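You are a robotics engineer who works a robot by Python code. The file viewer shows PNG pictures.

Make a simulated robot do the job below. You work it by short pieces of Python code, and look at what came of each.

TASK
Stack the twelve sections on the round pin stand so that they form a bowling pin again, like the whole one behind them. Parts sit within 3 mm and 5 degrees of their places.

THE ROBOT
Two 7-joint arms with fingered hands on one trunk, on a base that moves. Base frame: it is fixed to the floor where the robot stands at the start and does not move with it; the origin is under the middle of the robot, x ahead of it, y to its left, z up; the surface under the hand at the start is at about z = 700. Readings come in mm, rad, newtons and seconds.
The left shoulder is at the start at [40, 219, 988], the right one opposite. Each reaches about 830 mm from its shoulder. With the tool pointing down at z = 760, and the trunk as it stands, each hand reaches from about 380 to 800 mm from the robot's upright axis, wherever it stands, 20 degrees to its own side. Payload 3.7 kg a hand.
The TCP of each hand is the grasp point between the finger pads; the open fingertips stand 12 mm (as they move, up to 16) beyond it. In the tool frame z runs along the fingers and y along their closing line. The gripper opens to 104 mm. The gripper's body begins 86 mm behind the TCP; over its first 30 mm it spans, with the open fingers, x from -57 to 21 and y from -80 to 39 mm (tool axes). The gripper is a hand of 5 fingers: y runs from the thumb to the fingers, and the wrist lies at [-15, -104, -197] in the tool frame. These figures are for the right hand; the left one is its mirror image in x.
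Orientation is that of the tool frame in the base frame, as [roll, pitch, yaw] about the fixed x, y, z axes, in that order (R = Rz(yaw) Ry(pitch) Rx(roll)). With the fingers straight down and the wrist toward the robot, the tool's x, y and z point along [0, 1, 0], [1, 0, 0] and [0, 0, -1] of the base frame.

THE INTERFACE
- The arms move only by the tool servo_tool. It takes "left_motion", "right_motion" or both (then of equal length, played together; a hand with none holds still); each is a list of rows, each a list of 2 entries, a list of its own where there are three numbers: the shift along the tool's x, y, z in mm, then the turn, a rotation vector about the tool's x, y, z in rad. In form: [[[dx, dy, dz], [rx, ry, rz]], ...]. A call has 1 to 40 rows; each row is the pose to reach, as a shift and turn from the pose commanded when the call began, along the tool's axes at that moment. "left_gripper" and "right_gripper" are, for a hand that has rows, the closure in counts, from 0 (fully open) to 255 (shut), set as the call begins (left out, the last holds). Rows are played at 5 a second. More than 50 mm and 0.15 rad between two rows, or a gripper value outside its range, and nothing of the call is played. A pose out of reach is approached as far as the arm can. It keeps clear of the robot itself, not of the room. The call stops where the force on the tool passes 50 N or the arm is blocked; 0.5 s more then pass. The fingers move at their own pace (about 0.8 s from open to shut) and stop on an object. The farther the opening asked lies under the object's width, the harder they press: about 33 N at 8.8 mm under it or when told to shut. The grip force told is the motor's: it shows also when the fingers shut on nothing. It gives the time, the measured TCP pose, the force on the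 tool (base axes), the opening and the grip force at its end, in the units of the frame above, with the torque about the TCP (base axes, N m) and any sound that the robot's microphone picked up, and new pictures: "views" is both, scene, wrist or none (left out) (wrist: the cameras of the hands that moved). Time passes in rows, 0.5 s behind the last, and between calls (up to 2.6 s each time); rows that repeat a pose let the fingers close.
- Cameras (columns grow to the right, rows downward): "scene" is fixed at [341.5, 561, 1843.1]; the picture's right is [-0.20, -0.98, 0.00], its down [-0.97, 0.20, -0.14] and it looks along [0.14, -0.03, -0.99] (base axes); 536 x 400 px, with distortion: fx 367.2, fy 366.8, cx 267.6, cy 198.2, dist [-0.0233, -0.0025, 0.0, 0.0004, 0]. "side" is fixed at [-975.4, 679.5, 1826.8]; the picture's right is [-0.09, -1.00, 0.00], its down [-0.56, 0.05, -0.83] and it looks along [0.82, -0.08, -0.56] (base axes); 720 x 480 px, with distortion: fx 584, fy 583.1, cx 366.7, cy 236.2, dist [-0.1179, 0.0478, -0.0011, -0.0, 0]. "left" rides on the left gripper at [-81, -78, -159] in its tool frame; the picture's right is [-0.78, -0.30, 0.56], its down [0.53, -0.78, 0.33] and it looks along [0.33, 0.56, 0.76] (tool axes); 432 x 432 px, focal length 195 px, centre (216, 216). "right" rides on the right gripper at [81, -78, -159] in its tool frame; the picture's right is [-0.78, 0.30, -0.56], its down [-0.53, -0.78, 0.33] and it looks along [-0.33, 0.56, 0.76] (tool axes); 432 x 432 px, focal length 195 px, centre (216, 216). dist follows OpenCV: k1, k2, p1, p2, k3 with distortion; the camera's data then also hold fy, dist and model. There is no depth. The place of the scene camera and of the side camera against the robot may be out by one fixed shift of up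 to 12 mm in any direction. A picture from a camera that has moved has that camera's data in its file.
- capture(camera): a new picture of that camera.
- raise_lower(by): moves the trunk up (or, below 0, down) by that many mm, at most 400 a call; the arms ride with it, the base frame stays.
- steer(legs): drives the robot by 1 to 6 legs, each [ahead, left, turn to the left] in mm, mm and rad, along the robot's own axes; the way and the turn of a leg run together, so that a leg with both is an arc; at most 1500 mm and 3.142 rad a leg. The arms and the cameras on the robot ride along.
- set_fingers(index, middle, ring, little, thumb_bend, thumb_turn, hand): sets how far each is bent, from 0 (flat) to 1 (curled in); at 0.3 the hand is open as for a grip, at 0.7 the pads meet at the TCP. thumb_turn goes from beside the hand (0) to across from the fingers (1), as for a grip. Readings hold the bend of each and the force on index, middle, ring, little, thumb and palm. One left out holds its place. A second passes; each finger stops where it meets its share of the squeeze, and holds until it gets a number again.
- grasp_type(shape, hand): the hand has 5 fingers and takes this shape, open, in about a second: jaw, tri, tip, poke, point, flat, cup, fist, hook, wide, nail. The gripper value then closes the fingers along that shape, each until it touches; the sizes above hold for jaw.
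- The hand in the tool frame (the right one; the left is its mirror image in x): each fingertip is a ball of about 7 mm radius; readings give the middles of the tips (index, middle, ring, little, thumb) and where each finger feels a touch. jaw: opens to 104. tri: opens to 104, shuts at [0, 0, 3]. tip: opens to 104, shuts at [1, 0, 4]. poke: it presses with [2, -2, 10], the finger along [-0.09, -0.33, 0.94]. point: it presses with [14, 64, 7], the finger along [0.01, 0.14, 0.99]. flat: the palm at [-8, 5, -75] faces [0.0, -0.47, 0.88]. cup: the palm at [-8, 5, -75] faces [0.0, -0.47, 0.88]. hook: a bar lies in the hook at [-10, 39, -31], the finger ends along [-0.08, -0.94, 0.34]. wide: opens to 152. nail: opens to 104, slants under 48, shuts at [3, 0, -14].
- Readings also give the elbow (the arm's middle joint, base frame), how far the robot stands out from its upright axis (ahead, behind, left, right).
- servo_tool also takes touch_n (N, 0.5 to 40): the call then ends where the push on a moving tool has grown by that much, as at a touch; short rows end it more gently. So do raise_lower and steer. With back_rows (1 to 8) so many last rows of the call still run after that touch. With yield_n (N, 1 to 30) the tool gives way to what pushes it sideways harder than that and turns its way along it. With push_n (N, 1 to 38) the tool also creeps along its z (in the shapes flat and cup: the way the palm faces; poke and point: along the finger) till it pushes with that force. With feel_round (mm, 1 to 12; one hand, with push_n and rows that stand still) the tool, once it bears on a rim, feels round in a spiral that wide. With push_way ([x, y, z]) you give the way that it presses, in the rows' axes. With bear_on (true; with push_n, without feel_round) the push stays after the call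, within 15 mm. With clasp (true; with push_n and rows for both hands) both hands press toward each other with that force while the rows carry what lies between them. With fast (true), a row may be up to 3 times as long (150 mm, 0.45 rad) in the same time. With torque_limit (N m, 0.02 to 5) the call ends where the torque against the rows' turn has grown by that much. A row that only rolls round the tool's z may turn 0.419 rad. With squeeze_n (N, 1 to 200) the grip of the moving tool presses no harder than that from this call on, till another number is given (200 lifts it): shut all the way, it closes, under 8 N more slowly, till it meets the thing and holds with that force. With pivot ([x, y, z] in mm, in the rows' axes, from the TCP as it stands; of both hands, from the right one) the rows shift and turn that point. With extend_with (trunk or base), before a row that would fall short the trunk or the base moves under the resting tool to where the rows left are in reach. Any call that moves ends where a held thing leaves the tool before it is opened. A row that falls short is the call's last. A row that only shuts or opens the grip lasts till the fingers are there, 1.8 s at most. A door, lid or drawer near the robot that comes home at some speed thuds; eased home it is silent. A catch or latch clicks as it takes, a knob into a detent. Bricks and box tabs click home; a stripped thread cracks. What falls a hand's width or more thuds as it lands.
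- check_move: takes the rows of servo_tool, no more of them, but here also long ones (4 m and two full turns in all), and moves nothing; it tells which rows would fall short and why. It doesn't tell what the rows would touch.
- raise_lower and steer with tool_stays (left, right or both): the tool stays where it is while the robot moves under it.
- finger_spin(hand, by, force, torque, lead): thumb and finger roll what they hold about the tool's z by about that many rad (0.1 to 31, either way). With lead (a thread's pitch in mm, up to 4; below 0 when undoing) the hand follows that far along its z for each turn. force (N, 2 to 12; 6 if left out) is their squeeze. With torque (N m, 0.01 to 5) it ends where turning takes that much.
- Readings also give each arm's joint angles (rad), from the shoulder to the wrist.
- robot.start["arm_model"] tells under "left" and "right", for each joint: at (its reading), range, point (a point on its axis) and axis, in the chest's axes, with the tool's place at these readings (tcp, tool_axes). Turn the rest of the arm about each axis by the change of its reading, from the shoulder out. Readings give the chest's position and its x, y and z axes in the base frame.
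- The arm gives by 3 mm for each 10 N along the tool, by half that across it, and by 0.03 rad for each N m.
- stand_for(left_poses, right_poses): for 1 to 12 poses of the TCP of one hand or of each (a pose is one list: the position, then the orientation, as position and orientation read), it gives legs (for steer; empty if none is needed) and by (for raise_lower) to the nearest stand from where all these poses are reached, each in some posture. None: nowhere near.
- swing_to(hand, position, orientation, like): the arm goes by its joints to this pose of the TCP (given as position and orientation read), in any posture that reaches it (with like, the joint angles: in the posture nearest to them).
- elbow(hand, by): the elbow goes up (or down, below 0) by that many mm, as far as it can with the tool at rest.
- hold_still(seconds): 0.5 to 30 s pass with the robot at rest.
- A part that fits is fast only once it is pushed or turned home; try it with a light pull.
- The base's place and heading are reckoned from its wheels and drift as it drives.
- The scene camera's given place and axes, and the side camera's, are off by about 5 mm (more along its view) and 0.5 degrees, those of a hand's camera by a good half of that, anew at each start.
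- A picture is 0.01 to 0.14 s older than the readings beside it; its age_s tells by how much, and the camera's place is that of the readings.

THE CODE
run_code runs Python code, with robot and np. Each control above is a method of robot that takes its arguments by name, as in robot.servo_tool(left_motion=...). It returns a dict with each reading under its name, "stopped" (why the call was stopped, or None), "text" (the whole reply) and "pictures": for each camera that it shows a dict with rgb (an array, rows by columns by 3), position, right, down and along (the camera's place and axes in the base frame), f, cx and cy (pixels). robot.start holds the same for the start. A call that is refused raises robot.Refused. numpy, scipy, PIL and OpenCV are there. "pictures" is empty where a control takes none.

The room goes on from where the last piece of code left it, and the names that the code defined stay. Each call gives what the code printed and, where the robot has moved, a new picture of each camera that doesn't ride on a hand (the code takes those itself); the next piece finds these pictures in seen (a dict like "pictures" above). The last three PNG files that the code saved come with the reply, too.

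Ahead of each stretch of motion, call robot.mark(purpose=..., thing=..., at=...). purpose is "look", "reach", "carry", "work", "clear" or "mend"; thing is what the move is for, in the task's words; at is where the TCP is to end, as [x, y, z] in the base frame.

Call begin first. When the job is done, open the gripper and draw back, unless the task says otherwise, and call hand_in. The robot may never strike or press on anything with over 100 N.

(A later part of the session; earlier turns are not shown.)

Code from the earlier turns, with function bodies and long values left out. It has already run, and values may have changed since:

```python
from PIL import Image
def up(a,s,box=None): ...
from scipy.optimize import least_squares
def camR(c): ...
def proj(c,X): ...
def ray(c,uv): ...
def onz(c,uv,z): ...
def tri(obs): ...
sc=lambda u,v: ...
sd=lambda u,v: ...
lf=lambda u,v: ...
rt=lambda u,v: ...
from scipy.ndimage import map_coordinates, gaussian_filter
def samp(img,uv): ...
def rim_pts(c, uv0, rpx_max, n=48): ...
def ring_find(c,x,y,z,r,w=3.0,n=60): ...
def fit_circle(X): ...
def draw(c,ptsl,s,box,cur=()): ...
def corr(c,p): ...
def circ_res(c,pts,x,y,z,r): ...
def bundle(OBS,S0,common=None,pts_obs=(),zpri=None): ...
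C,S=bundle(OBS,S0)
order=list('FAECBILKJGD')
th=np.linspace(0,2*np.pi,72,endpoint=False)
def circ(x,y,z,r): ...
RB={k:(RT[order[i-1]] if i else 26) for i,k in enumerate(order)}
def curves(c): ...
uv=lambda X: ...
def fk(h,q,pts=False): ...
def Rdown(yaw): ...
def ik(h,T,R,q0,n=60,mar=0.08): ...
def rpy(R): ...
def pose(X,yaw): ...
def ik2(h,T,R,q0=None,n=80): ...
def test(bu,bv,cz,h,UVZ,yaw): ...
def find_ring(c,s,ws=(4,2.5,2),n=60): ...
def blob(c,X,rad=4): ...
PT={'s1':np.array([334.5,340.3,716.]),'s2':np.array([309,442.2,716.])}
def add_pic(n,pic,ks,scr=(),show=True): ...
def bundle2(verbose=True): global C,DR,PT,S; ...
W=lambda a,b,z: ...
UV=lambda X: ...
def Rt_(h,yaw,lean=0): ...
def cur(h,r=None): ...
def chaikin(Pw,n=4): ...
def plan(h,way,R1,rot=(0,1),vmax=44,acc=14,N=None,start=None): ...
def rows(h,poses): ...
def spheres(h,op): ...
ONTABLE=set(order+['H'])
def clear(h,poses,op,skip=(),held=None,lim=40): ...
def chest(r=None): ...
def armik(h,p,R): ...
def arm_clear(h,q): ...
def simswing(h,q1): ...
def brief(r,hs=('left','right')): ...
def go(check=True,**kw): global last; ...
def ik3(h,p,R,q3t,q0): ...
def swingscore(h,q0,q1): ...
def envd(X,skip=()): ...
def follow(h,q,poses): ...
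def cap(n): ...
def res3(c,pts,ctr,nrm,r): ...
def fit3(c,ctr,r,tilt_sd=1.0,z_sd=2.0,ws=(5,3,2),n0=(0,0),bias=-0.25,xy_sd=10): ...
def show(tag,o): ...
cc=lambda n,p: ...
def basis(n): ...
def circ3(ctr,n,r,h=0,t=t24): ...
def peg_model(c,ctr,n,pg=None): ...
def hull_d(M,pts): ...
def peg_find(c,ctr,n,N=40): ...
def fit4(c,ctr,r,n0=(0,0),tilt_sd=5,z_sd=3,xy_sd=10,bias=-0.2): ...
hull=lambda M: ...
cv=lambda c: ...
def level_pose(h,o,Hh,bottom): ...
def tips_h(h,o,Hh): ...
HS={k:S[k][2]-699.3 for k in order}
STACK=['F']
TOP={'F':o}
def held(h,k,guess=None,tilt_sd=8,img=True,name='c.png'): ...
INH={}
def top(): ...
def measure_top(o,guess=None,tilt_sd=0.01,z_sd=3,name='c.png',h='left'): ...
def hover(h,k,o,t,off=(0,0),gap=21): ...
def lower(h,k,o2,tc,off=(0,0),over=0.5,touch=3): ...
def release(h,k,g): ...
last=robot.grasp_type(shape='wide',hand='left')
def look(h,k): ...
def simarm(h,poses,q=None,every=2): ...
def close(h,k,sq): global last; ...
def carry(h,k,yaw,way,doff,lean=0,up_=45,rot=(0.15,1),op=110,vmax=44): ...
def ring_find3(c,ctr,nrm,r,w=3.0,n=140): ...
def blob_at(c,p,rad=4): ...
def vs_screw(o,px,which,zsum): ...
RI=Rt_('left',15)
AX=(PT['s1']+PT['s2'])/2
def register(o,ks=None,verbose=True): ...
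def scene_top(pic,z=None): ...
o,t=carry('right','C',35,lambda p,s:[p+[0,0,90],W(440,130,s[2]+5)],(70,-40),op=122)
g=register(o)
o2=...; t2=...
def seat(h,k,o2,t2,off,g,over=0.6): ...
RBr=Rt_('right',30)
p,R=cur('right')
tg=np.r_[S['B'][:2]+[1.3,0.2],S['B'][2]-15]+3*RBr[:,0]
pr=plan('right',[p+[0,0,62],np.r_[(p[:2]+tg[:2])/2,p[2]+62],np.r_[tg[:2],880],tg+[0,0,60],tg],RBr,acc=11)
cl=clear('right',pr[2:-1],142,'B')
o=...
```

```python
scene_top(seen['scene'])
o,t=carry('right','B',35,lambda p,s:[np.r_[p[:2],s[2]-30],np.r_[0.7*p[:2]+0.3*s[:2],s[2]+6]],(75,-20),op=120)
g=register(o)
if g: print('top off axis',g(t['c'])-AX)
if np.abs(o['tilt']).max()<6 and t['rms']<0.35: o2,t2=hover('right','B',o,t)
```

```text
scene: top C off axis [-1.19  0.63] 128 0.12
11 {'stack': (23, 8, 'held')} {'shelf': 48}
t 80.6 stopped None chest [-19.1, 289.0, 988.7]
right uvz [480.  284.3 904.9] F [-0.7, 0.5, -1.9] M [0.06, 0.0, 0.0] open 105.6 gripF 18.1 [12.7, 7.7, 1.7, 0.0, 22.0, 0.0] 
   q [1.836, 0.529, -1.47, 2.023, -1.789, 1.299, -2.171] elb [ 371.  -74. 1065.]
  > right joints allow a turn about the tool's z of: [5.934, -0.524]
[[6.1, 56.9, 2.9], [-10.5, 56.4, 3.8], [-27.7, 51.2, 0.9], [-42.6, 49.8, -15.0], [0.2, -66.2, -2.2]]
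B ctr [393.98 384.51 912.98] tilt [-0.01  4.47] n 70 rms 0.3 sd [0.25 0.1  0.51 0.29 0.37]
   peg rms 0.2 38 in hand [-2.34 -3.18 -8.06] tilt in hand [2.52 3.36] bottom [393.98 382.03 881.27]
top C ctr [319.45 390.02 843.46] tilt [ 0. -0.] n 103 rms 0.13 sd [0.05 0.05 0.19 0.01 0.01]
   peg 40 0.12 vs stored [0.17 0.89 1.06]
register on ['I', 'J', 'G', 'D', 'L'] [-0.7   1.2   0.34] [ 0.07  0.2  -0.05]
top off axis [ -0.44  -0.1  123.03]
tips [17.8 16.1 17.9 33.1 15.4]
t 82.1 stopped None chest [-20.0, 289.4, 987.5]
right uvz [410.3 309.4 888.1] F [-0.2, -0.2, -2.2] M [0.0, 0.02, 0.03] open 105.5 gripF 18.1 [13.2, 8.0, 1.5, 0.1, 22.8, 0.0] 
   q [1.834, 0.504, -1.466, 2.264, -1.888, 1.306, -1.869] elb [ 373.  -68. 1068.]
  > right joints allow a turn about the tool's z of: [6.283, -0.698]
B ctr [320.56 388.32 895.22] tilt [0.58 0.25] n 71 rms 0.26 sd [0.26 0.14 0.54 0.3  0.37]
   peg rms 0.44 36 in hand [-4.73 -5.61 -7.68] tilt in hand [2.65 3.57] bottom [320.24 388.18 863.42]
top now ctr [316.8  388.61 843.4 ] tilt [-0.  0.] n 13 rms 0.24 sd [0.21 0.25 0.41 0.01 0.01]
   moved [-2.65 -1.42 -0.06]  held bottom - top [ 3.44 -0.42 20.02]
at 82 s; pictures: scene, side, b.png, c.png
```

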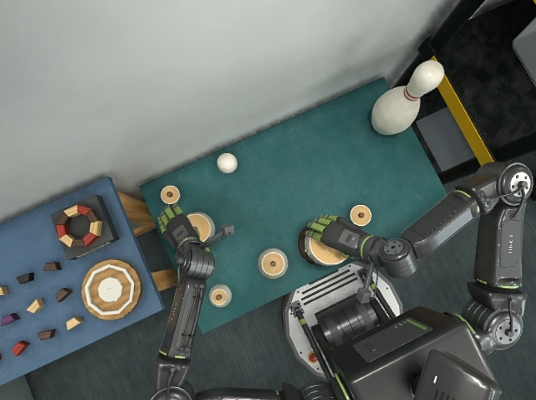

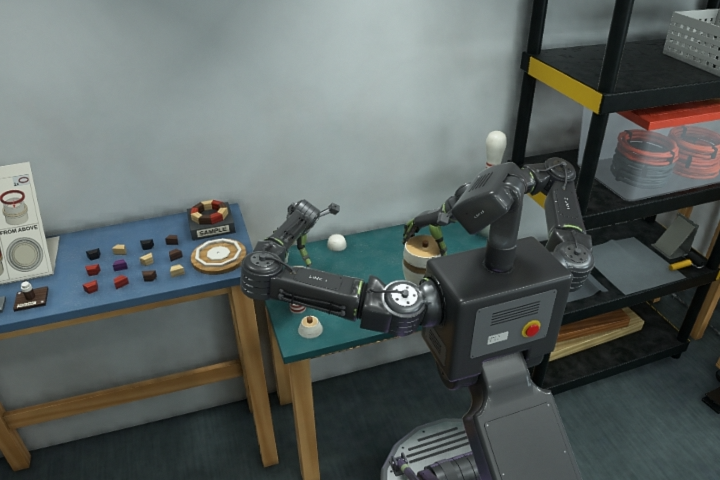

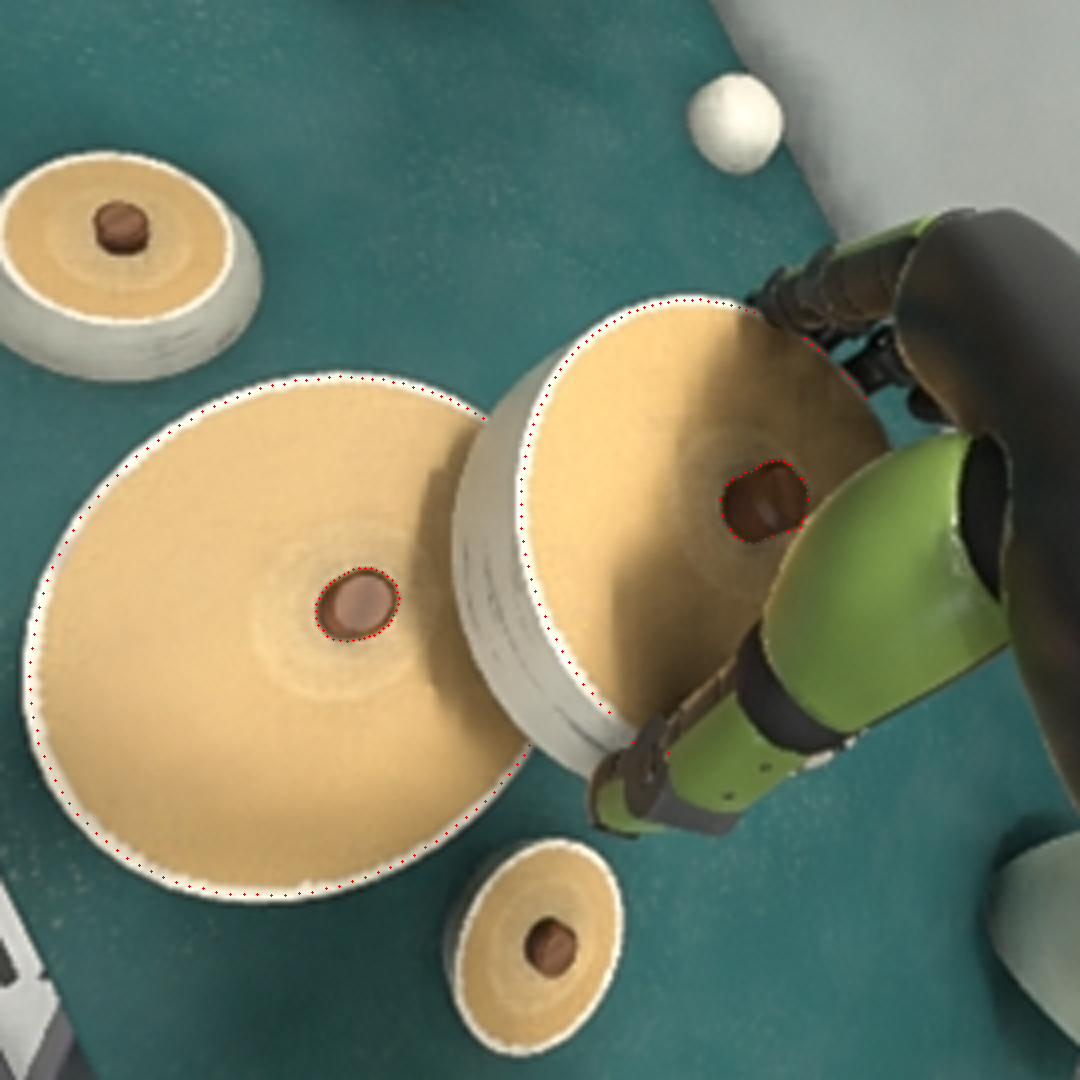

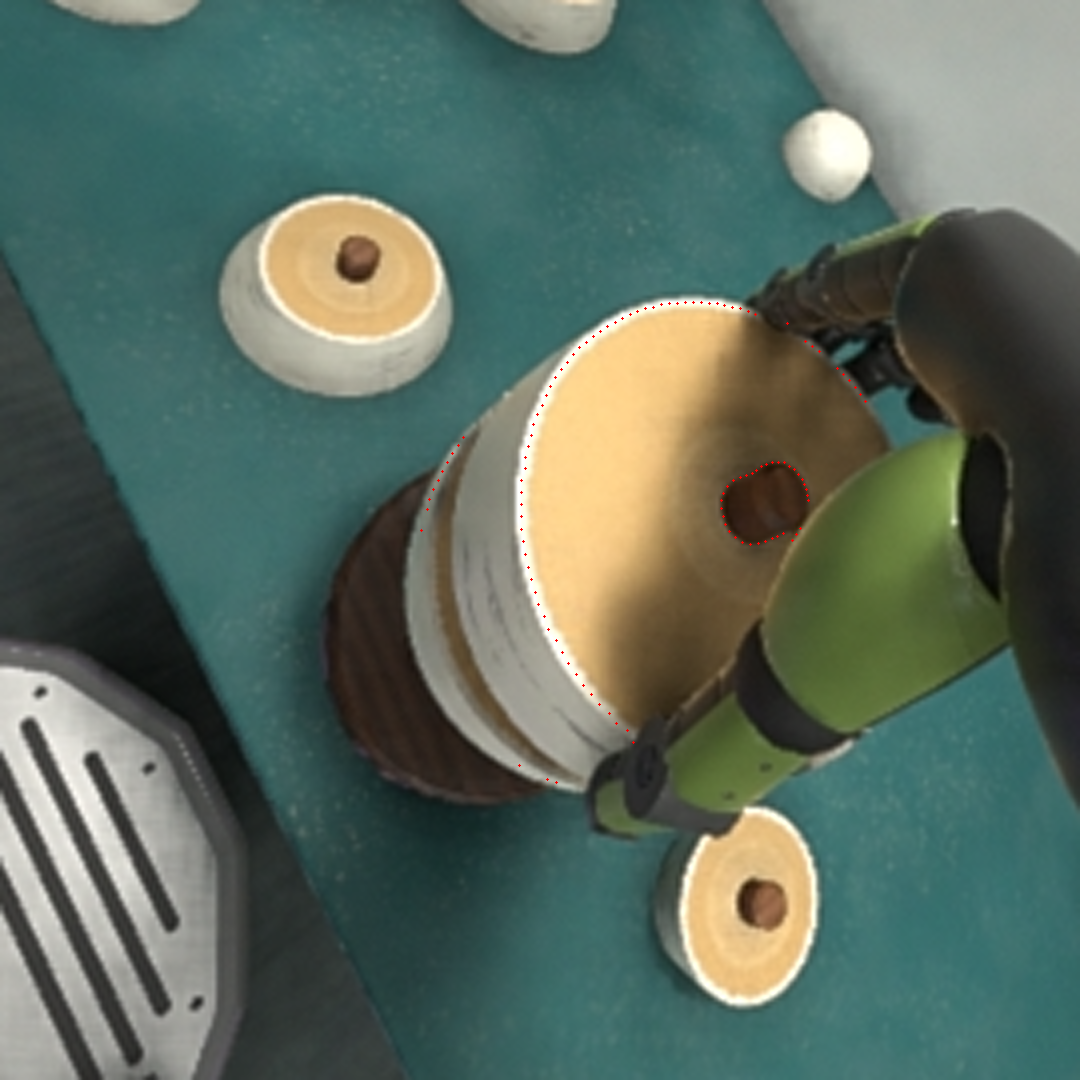

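```python
def inner_find(c,ctr,r,w=2.5,n=180):
    nrm=np.array([0,0,1.]); t_=np.linspace(0,2*np.pi,n,endpoint=False); p=proj(c,circ3(ctr,nrm,r,0,t_))
    tg=np.roll(p,-1,0)-np.roll(p,1,0); nr=np.c_[tg[:,1],-tg[:,0]]; nr/=np.linalg.norm(nr,axis=1)[:,None]; nr*=np.sign(((p-p.mean(0))*nr).sum(1))[:,None]
    t=np.arange(-w-2.5,w+2.51,0.1); q=p[:,None]+nr[:,None]*t[None,:,None]; s=samp(c['rgb'],q); out=[]
    for i in range(n):
        b=gaussian_filter(s[i,:,2]+0.3*s[i,:,1],2); g=np.gradient(b); j=25+np.argmax(g[25:-25])
        if j<=25 or j>=len(t)-26: continue
        inn=s[i,j-16]; ou=s[i,j+12]
        if not (inn[0]>1.06*inn[1] and inn[1]>1.15*inn[2] and inn[0]>40) or ou[2]<0.72*ou[0] or b[j+12]<1.25*b[j-16]: continue
        lv=(b[j-16]+b[j:j+16].max())/2; seg=b[j-16:j+16]-lv; ix=np.nonzero(seg[:-1]*seg[1:]<=0)[0]
        if len(ix): out.append(p[i]+nr[i]*(t[j-16+ix[0]]+0.1*seg[ix[0]]/(seg[ix[0]]-seg[ix[0]+1]+1e-9)))
    return np.array(out).reshape(-1,2)
def fit_inner(c,ctr,r,free_r=False,mask=None):
    x=np.r_[ctr[:2],r]
    for w in (3,2):
        pts=inner_find(c,np.r_[x[:2],ctr[2]],x[2],w)
        if mask is not None and len(pts): pts=pts[mask(pts)]
        if len(pts)<8: return None
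        s=least_squares(lambda y:np.r_[res3(c,pts,np.r_[y[:2],ctr[2]],np.array([0,0,1.]),y[2])/0.2,(y[:2]-ctr[:2])/3,(y[2]-r)/(5 if free_r else 0.001)],x,loss='soft_l1'); x=s.x
    return dict(c=np.r_[x[:2],ctr[2]],r=x[2],pts=pts,rms=0.2*np.median(abs(s.fun[:-3]))*1.5)
def outside_held(o2,k):
    M=proj(o2['cam'],np.vstack([circ3(o2['c'],o2['n'],S[k][3]+1.3),circ3(o2['b'],o2['n'],S[STACK[-1]][3]+1.3)]))
    return lambda pts:hull_d(M,pts)>1.5
def top_now(o,t,o2,k):
    kk=STACK[-1]; ri=fit_inner(o['cam'],t['c'],S[kk][3]-1.1,True,outside_held(o,k))['r']
    g1=register(o,verbose=False); g2=register(o2,verbose=False); est=t['c']
    if g1 and g2:
        Xw=g1(t['c']); est=Xw.copy()
        for _ in range(3): est=est+Xw-g2(est)
        print('top by landmarks',est,' held bottom - top',o2['b']-est)
    f=fit_inner(o2['cam'],est,ri,False,outside_held(o2,k))
    if f: print('top by tan edge',f['c'],len(f['pts']),round(f['rms'],2),'ri',round(ri-S[kk][3],2),' held bottom - top',o2['b']-f['c'])
    ctr=est if not f or len(f['pts'])<15 else (est+f['c'])/2 if (g1 and g2) else f['c']
    pc=proj(o2['cam'],o2['b'])[0].astype(int); box=(pc[0]-85,pc[1]-85,pc[0]+85,pc[1]+85)
    Image.fromarray(draw(o2['cam'],[o2['pts']]+([f['pts']] if f else []),6,box,[proj(o2['cam'],circ3(o2['b'],o2['n'],S[kk][3]+1.1,t=th))])).save('c.png')
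    return dict(c=ctr)
t2=top_now(o,t,o2,'B')
```

```text
top by landmarks [319.13 388.81 842.39]  held bottom - top [ 1.11 -0.63 21.03]
top by tan edge [318.28 387.19 842.39] 45 1.46 ri -1.45  held bottom - top [ 1.96  0.99 21.03]
at 82 s; pictures: c.png
```

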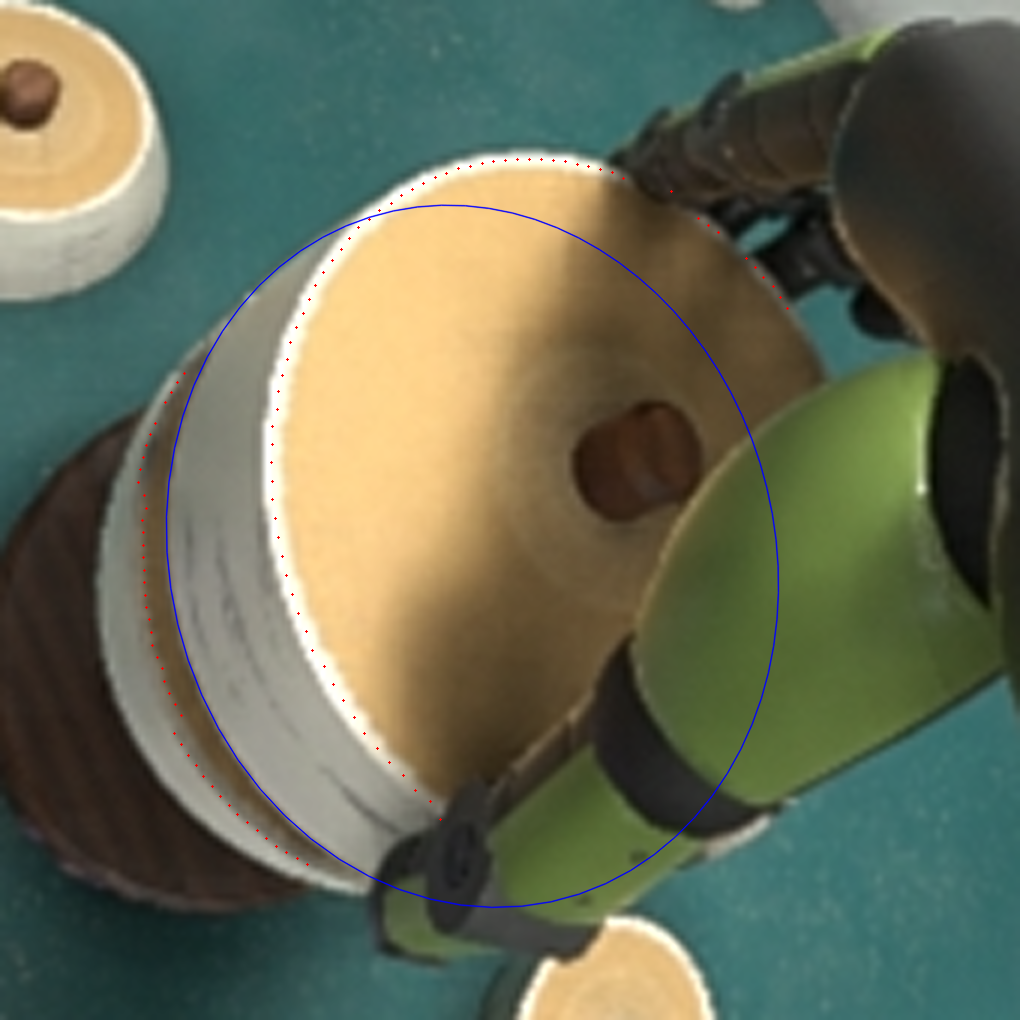

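```python
t2=dict(c=np.array([319.0,388.6,842.4]))
o=seat('right','B',o2,t2,(0.3,0.0),16)
```

```text
t 83.9 stopped None chest [-20.0, 289.5, 987.6]
right uvz [409.2 309.7 867.5] F [1.6, 0.4, 0.1] M [0.11, -0.07, -0.03] open 106.8 gripF 18.4 [13.2, 8.5, 1.7, 0.1, 21.6, 0.1] 
   q [1.791, 0.503, -1.504, 2.299, -1.981, 1.295, -1.829] elb [ 376.  -67. 1053.]
  > right joints allow a turn about the tool's z of: [6.283, -0.698]
asked 21.6 went 20.6
B ctr [319.06 389.9  873.99] tilt [-0.08 -0.29] n 67 rms 0.23 sd [0.28 0.15 0.55 0.31 0.37]
   peg rms 0.5 37 in hand [-3.42 -4.65 -6.98] tilt in hand [2.68 3.48] bottom [319.1  390.06 842.18]
bottom - top [ 0.1   1.46 -0.22]
t 85.1 stopped None chest [-20.2, 289.5, 987.5]
right uvz [409.2 309.6 867.1] F [-0.2, -0.5, 0.5] M [0.03, -0.03, -0.01] open 143.5 gripF 0.1 [0.0, 0.0, 0.0, 0.0, 0.1, 0.1] 
   q [1.791, 0.503, -1.504, 2.297, -1.977, 1.295, -1.831] elb [ 376.  -67. 1053.]
  > right joints allow a turn about the tool's z of: [6.283, -0.698]
[[6.0, 77.6, -9.6], [-11.1, 77.2, -10.1], [-27.5, 79.5, -11.7], [-44.9, 74.4, -33.1], [0.3, -78.6, -11.4]]
B ctr [319.44 389.08 874.78] tilt [-0.13 -0.5 ] n 69 rms 0.15 sd [0.24 0.13 0.46 0.31 0.35]
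   peg rms 0.19 40 in hand [-4.13 -4.88 -8.21] tilt in hand [2.52 3.17] bottom [319.51 389.36 842.98]
on top: delta [ 0.44  0.48 32.38] H 31.8
register on ['I', 'J', 'G', 'D', 'K', 'L'] [-0.82  0.23 -0.12] [ 0.04  0.16 -0.08]
placed, off axis [ -0.35  -0.09 154.74] expected z 155.5
at 85 s; pictures: scene, side, c.png
```

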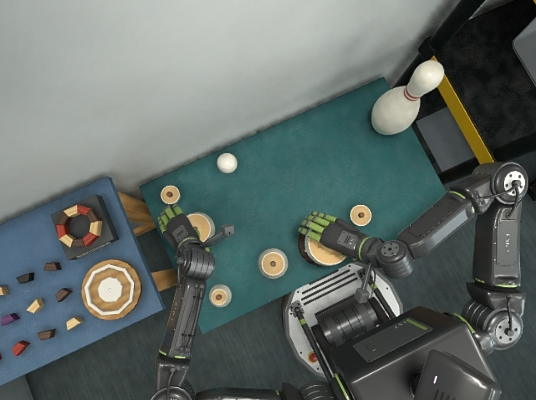

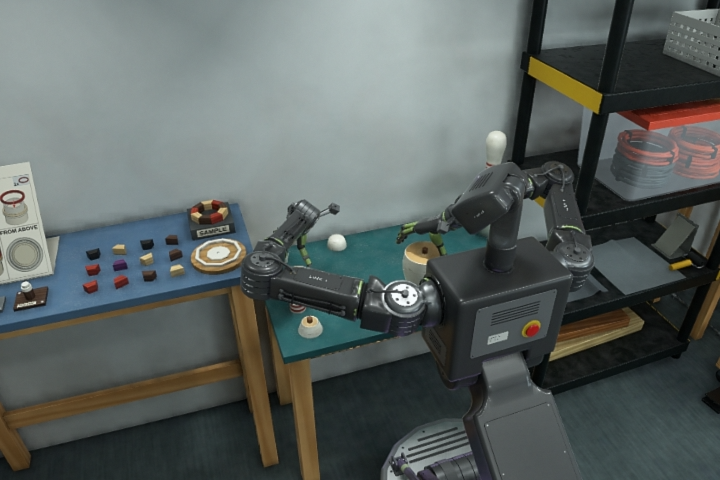

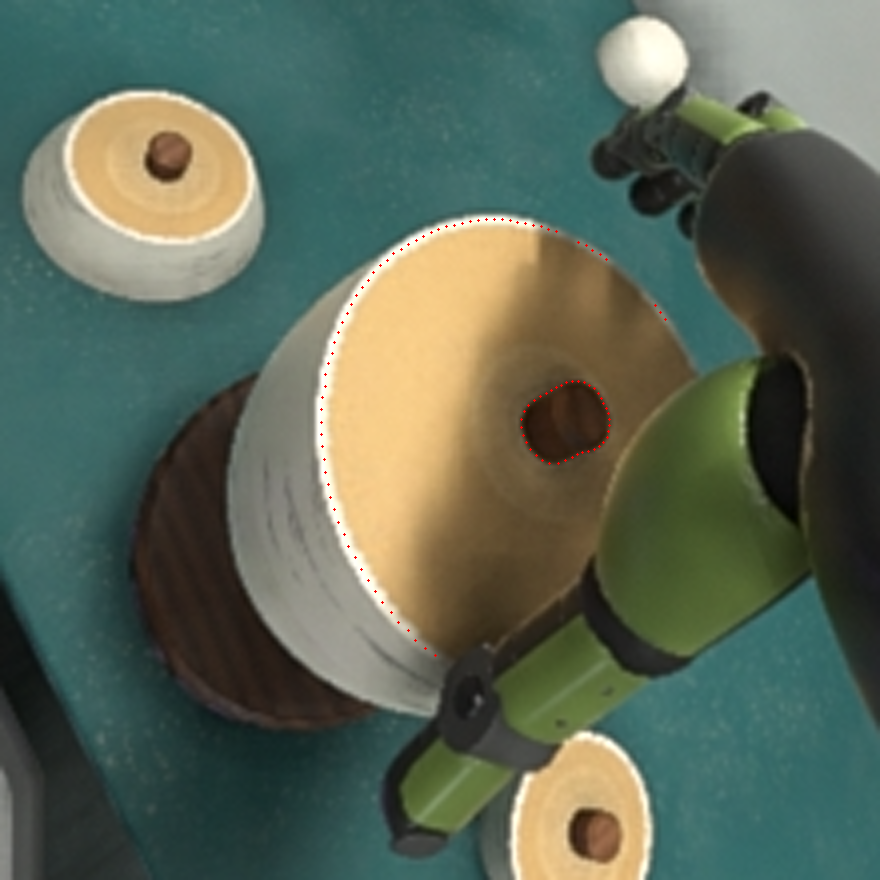

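```python
robot.mark(purpose='reach',thing='sixth section, by its peg',at=[float(round(x)) for x in (*S['I'][:2],745)])
last=robot.grasp_type(shape='tri',hand='left'); brief(last,['left']); print(last['left_fingertips'])
oI=look('left','I')
D_=UV(S['D']); RD=Rt_('right',30); p,R=cur('right')
park=W(500,110,850)
pr=plan('right',[p+[0,0,62],W(490,150,p[2]+55),park],RD,rot=(0.2,1))
print(len(pr),clear('right',pr[2:],142),simarm('right',pr,every=0))
for yw in (45,35,25,10,0):
    Rr=Rt_('right',yw); ex=plan('right',[W(D_[0]+10,D_[1]-10,790),W(D_[0],D_[1],720)],Rr,start=pr[-1])
    STACK+=list('ILKJG'); cl=clear('right',ex,90,'D'); del STACK[5:]
    print(yw,robot.check_move(right_motion=rows('right',pr+ex))['text'].split('\n')[0][:130],cl)
Image.fromarray(up(oI['pic']['rgb'],2.5)).save('c.png')
```

```text
t 86.0 stopped None chest [-20.2, 289.5, 987.5]
left uvz [602.8 628.  814.8] F [-0.4, 0.2, -0.8] M [0.02, -0.01, 0.04] open 101.5 gripF 0.1 [0.0, 0.0, 0.0, 0.0, 0.1, 0.0] 
   q [1.864, 1.077, -1.876, 1.756, 1.148, -1.126, 1.052] elb [ 252.  777. 1031.]
[[-9.2, 57.6, 2.6], [8.3, 60.2, 3.2], [25.9, -7.0, -51.0], [37.8, -9.4, -57.2], [-0.4, -60.8, 0.2]]
I ctr [435.69 756.25 729.46] tilt [-0.  0.] n 137 rms 0.12 sd [0.08 0.14 0.28 0.01 0.01]
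   vs map [ 1.23  1.31 -1.21]
10 {'stack': (29, 0, 4)} (array([ 1.69,  1.08, -1.49,  2.14, -1.78,  1.15, -2.53]), {'shelf': 16})
45 every row is in reach {'table': (7, 7, 1)}
35 every row is in reach {'table': (7, 6, 1)}
25 every row is in reach {'table': (7, 6, 1)}
10 every row is in reach {'stack': (19, 7, 17), 'table': (7, 7, 1)}
0 every row is in reach {'stack': (-1, 8, 17), 'table': (7, 8, 1)}
at 86 s; pictures: scene, side, c.png
```

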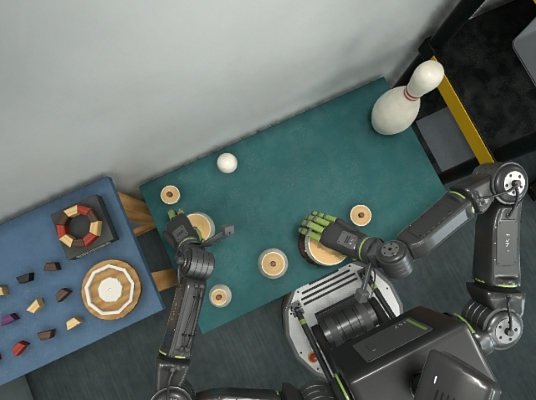

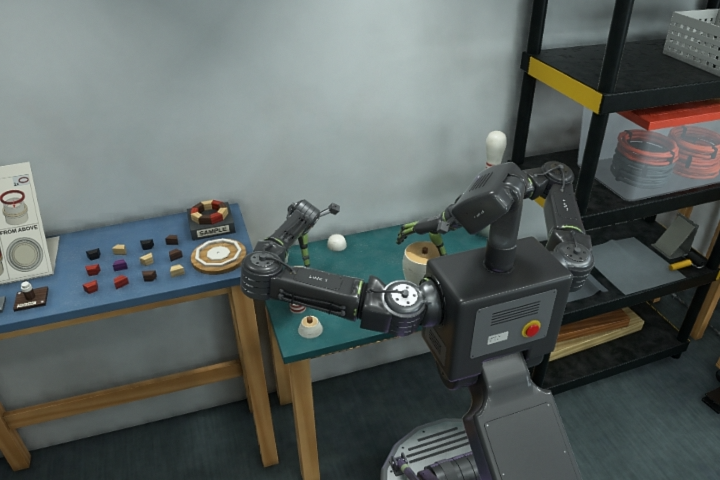

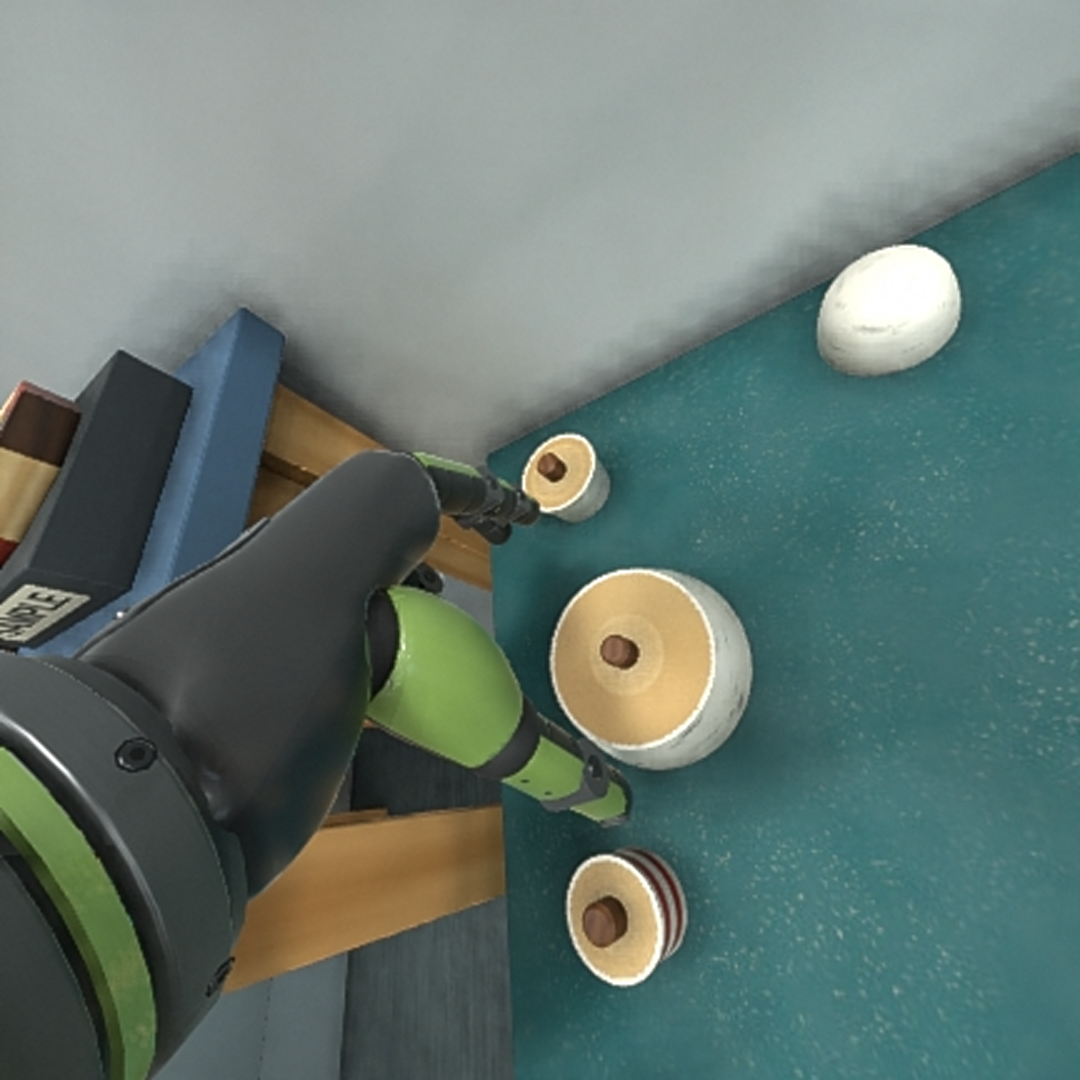

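```python
tg=oI['c']+[0,0,18]
pl=plan('left',[tg+[0,0,35],tg],RI,N=len(pr))
go(left=pl,right=pr,left_gripper=167); print(last['left_fingertips'])
o=held('left','I',oI['c'],img=False); print(tips_h('left',o,0))
p,R=cur('left'); tp=p+np.array(last['left_fingertips'])@R.T; c=o['cam']
ball=lambda X:proj(c,X)[0]+7*195.4/((X-c['position'])@camR(c)[2])*np.c_[np.cos(th),np.sin(th)]
Image.fromarray(draw(c,[o['pts'],o['pp']],6,(140,170,310,340),[ball(tp[i]) for i in (0,1,4)])).save('c.png')
```

```text
t 88.5 stopped None chest [-20.1, 286.3, 990.0]
left uvz [607.6 629.8 747.6] F [0.1, -0.1, -0.8] M [-0.01, -0.02, 0.0] open 36.7 gripF 0.0 [0.0, 0.0, 0.0, 0.0, 0.1, 0.0] 
   q [1.716, 1.056, -1.904, 1.719, 1.018, -1.007, 1.14] elb [ 262.  773. 1009.]
right uvz [498.2 111.4 849.7] F [0.6, -0.2, -0.4] M [0.01, -0.03, -0.04] open 143.0 gripF 0.1 [0.1, 0.1, 0.0, 0.0, 0.0, 0.0] 
   q [1.667, 1.082, -1.47, 2.152, -1.794, 1.155, -2.522] elb [ 261. -204. 1004.]
  > left joints allow a turn about the tool's z of: [2.094, -2.443]
  > right joints allow a turn about the tool's z of: [5.934, -0.175]
[[-9.5, 25.5, 3.8], [8.4, 25.3, 3.2], [25.1, -6.9, -55.4], [37.0, -8.5, -61.2], [-0.3, -26.1, 3.4]]
I ctr [434.88 756.18 729.27] tilt [-0.34  0.33] n 87 rms 0.23 sd [0.09 0.18 0.38 0.45 0.32]
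   peg rms 0.25 33 in hand [ 2.    0.05 18.33] tilt in hand [ 0.45 -0.1 ] bottom [435.07 756.   697.91]
[ 7.4  8.1 66.9 72.8  8. ]
at 89 s; pictures: scene, side, c.png
```

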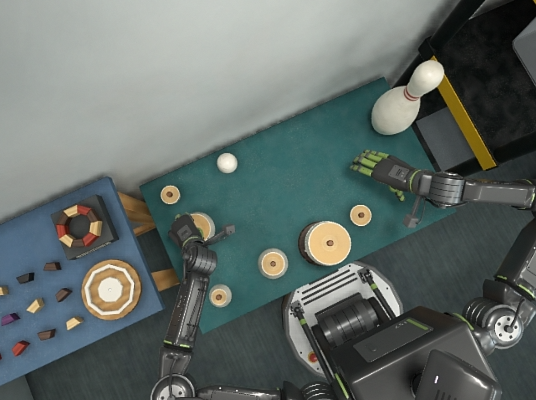

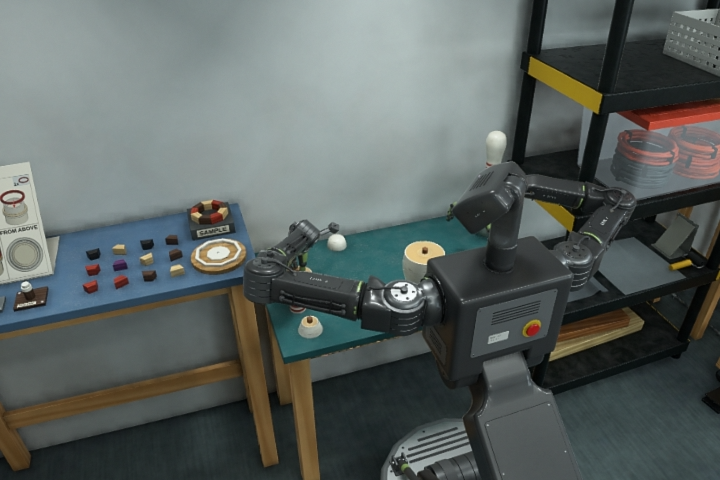

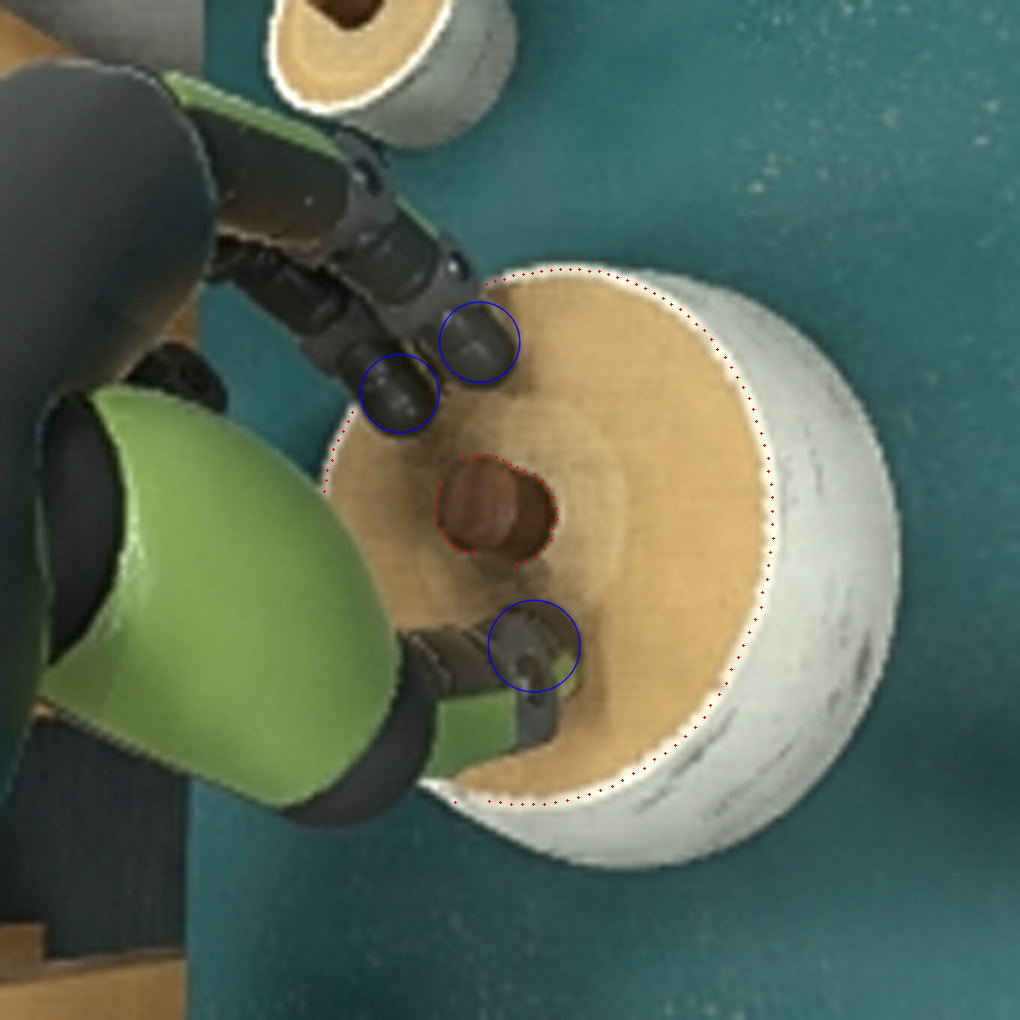

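```python
NOM={'left':np.array([-81,-78,-159.]),'right':np.array([81,-78,-159.])}
def inhand(h,o):
    p,R=cur(h); return R.T@(o['c']-o['pic']['position'])+NOM[h]
ih=inhand('left',o); print(ih)
def shift_to(h,o,want,touch=None):
    p,R=cur(h); d=R@(inhand(h,o)-np.array(want)); kw=dict(touch_n=touch) if touch else {}
    go(**{h:[(p+d*a,R) for a in (0.6,1)]},check=False,**kw)
shift_to('left',o,[-0.4,-1.0,12.6],2.5)
o=held('left','I',oI['c'],name='b.png'); print(inhand('left',o))
o=close('left','I',12); print(inhand('left',o))
Image.fromarray(draw(o['cam'],[o['pts'],o['pp']],6,(140,170,310,340))).save('c.png')
```

```text
[ 1.94 -0.15 18.08]
t 89.3 stopped None chest [-20.3, 286.0, 990.0]
left uvz [607.4 632.8 742.9] F [0.1, -0.7, 2.7] M [-0.03, 0.01, -0.01] open 36.7 gripF 0.1 [0.4, 0.1, 0.0, 0.0, 2.0, 0.0] 
   q [1.705, 1.059, -1.906, 1.714, 1.011, -0.995, 1.138] elb [ 259.  772. 1007.]
  > left joints allow a turn about the tool's z of: [2.094, -2.443]
I ctr [436.41 755.77 730.26] tilt [-0.24  0.25] n 86 rms 0.21 sd [0.09 0.18 0.39 0.46 0.32]
   peg rms 0.29 33 in hand [-2.09  0.66 12.64] tilt in hand [ 0.22 -0.05] bottom [436.53 755.63 698.9 ]
[ 0.05 -0.67 13.92]
t 90.0 stopped None chest [-20.6, 285.9, 990.0]
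left uvz [608.  631.4 744.1] F [-1.3, -1.3, 3.9] M [-0.08, 0.1, -0.02] open 26.6 gripF 0.0 [0.0, 0.0, 0.0, 0.0, 3.8, 0.0] 
   q [1.705, 1.059, -1.904, 1.714, 1.016, -0.997, 1.136] elb [ 260.  772. 1004.]
  > left joints allow a turn about the tool's z of: [2.094, -2.443]
t 90.7 stopped None chest [-20.4, 286.0, 990.0]
left uvz [608.5 632.  744.4] F [-0.4, -0.1, 5.2] M [-0.03, 0.0, 0.04] open 11.6 gripF 0.0 [3.5, 0.1, 0.1, 0.0, 3.4, 0.0] 
   q [1.705, 1.059, -1.904, 1.712, 1.012, -0.995, 1.138] elb [ 259.  772. 1004.]
[[-9.1, 10.8, 4.2], [8.9, 10.1, 3.9], [25.1, -6.9, -55.4], [37.0, -8.5, -61.2], [0.3, -16.0, 2.8]]
I ctr [436.37 755.82 730.48] tilt [-0.    0.12] n 93 rms 0.21 sd [0.08 0.16 0.31 0.33 0.35]
   peg rms 1.37 19 in hand [-0.97 -0.24 13.93] tilt in hand [-0.01  0.09] bottom [436.38 755.75 699.11]
[ 0.09 -0.91 14.21]
at 91 s; pictures: scene, side, b.png, c.png
```

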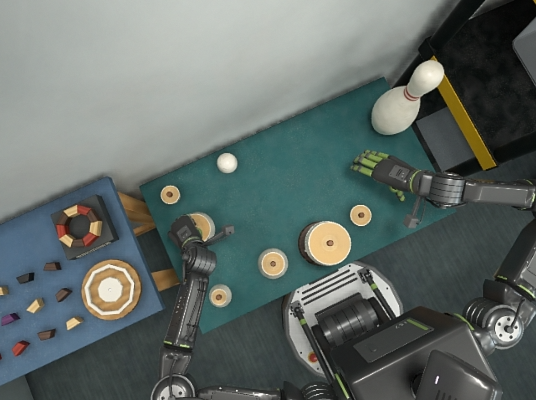

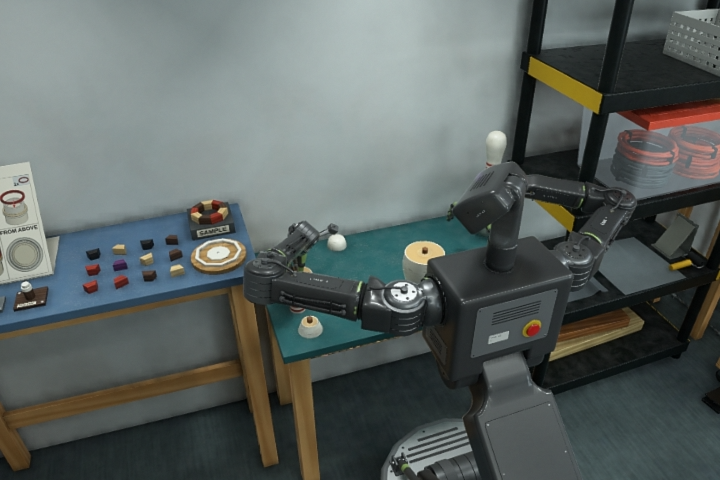

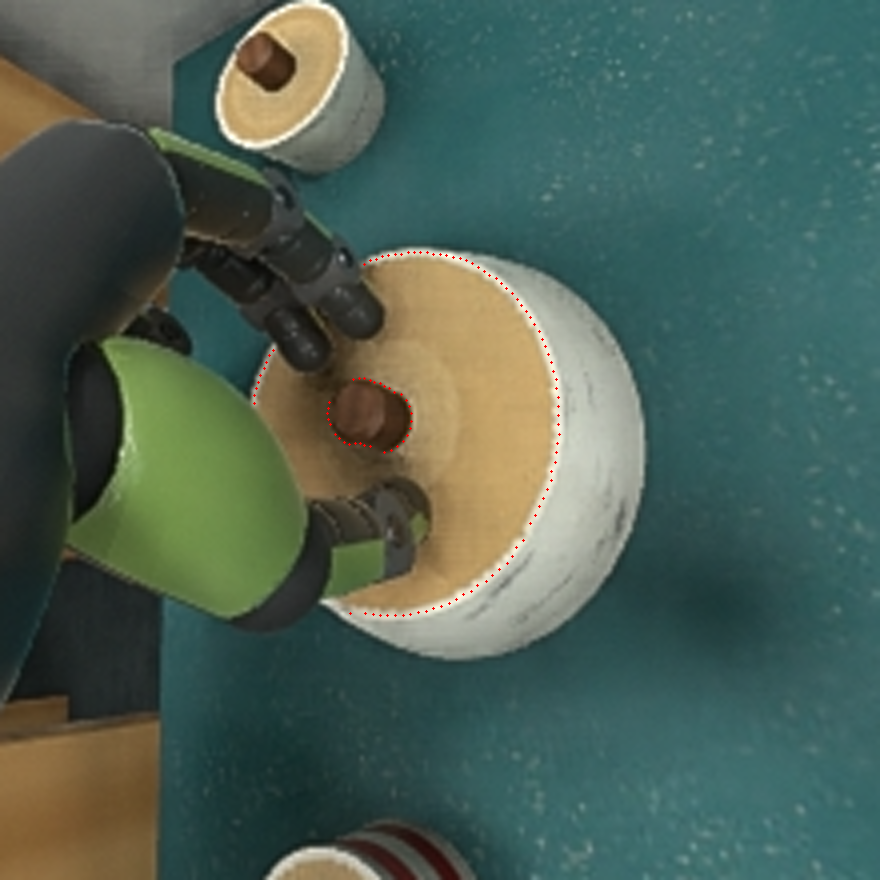

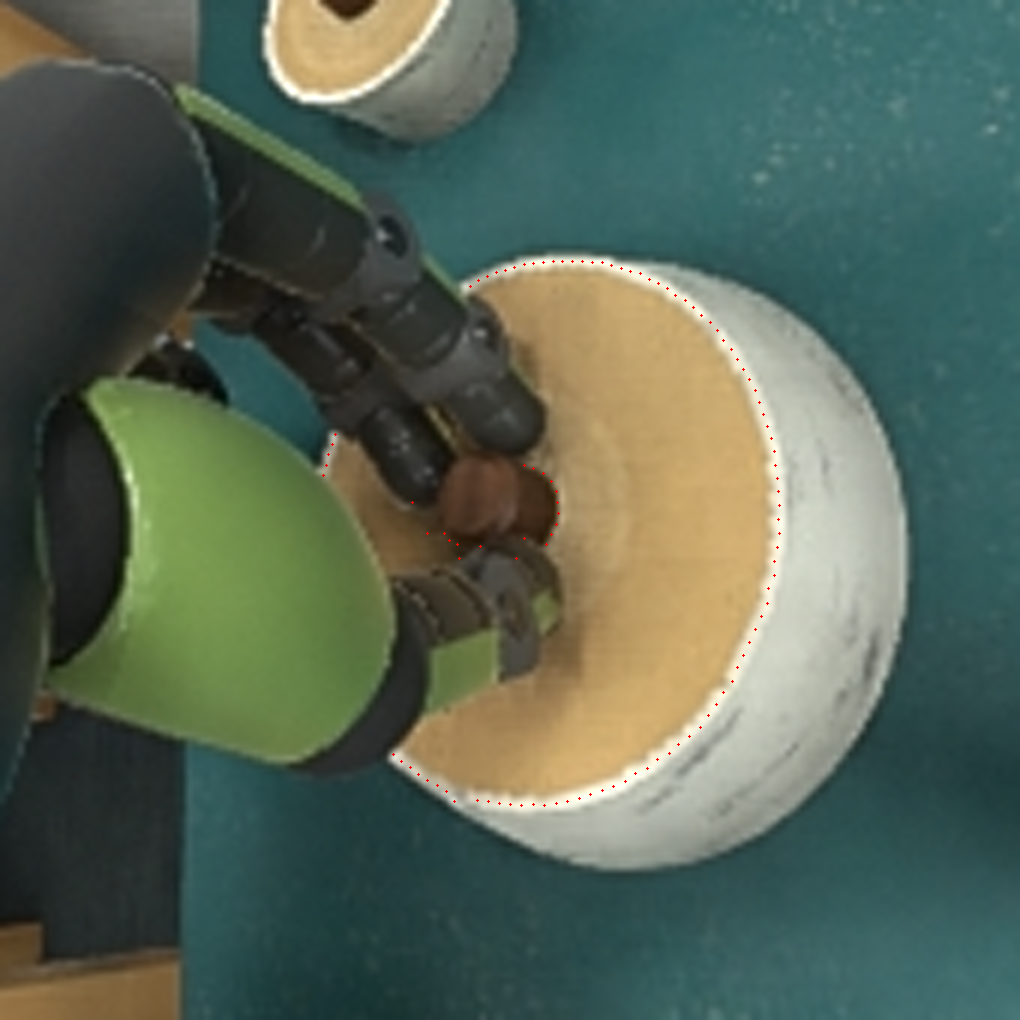

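```python
last=robot.hold_still(seconds=0.8); brief(last,['left']); print(last['left_fingertips'])
def fit_np(c,ctr,r,n0=(0,0),tilt_sd=8):
    o=fit3(c,ctr,r,tilt_sd,3,n0=n0,bias=-0.2); o['n']=o['n']/np.linalg.norm(o['n']); o['pp']=np.zeros((0,2)); o['prms']=0; return o
NOPEG={'left':True,'right':False}
def held(h,k,guess=None,tilt_sd=8,img=True,name='c.png'):
    pic=cap(h); c=cc(h,pic); p,R=cur(h); p=pic['position']-R@NOM[h]
    if guess is None: ctr=p+R@INH[h][0]; n=R@INH[h][1]
    else: ctr=guess; n=np.array([0,0,1.])
    o=(fit_np if NOPEG[h] else fit4)(c,ctr,S[k][3],n0=np.degrees(np.arctan(n[:2]/n[2])),tilt_sd=tilt_sd); o['cam']=c; o['pic']=pic
    INH[h]=(R.T@(o['c']-p),R.T@o['n']); o['b']=o['c']-HS[k]*o['n']
    show(k,o); print('   peg rms',round(o['prms'],2),len(o['pp']),'in hand',INH[h][0],'tilt in hand',np.degrees(INH[h][1][:2]),'bottom',o['b'])
    if img:
        box=(140,170,310,340) if h=='left' else (122,170,292,340)
        Image.fromarray(draw(c,[o['pts'],o['pp']],5,box,[proj(c,circ3(o['b'],o['n'],RB[k]+0.2,t=th))])).save(name)
    return o
RT={k:S[k][3]+1.15 for k in order}; RB={k:(RT[order[i-1]] if i else 26) for i,k in enumerate(order)}
o=held('left','I')
```

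```text
t 91.5 stopped None chest [-20.6, 285.9, 990.0]
left uvz [608.2 631.8 744.3] F [-0.5, -0.5, 4.8] M [-0.01, -0.06, 0.01] open 7.3 gripF 12.1 [10.6, 5.8, 0.0, 0.0, 11.5, 0.0] 
   q [1.705, 1.059, -1.904, 1.714, 1.011, -0.995, 1.14] elb [ 259.  772. 1004.]
[[-9.3, 8.9, 4.4], [9.0, 7.9, 3.4], [25.5, -8.1, -59.1], [36.0, -7.1, -64.9], [0.2, -13.6, 3.0]]
I ctr [436.43 755.79 730.42] tilt [-0.06  0.04] n 88 rms 0.16 sd [0.08 0.16 0.32 0.34 0.36]
   peg rms 0 0 in hand [ 0.2  -0.67 14.22] tilt in hand [-0.05  0.11] bottom [436.46 755.77 699.06]
at 91 s; pictures: scene, side, c.png
```

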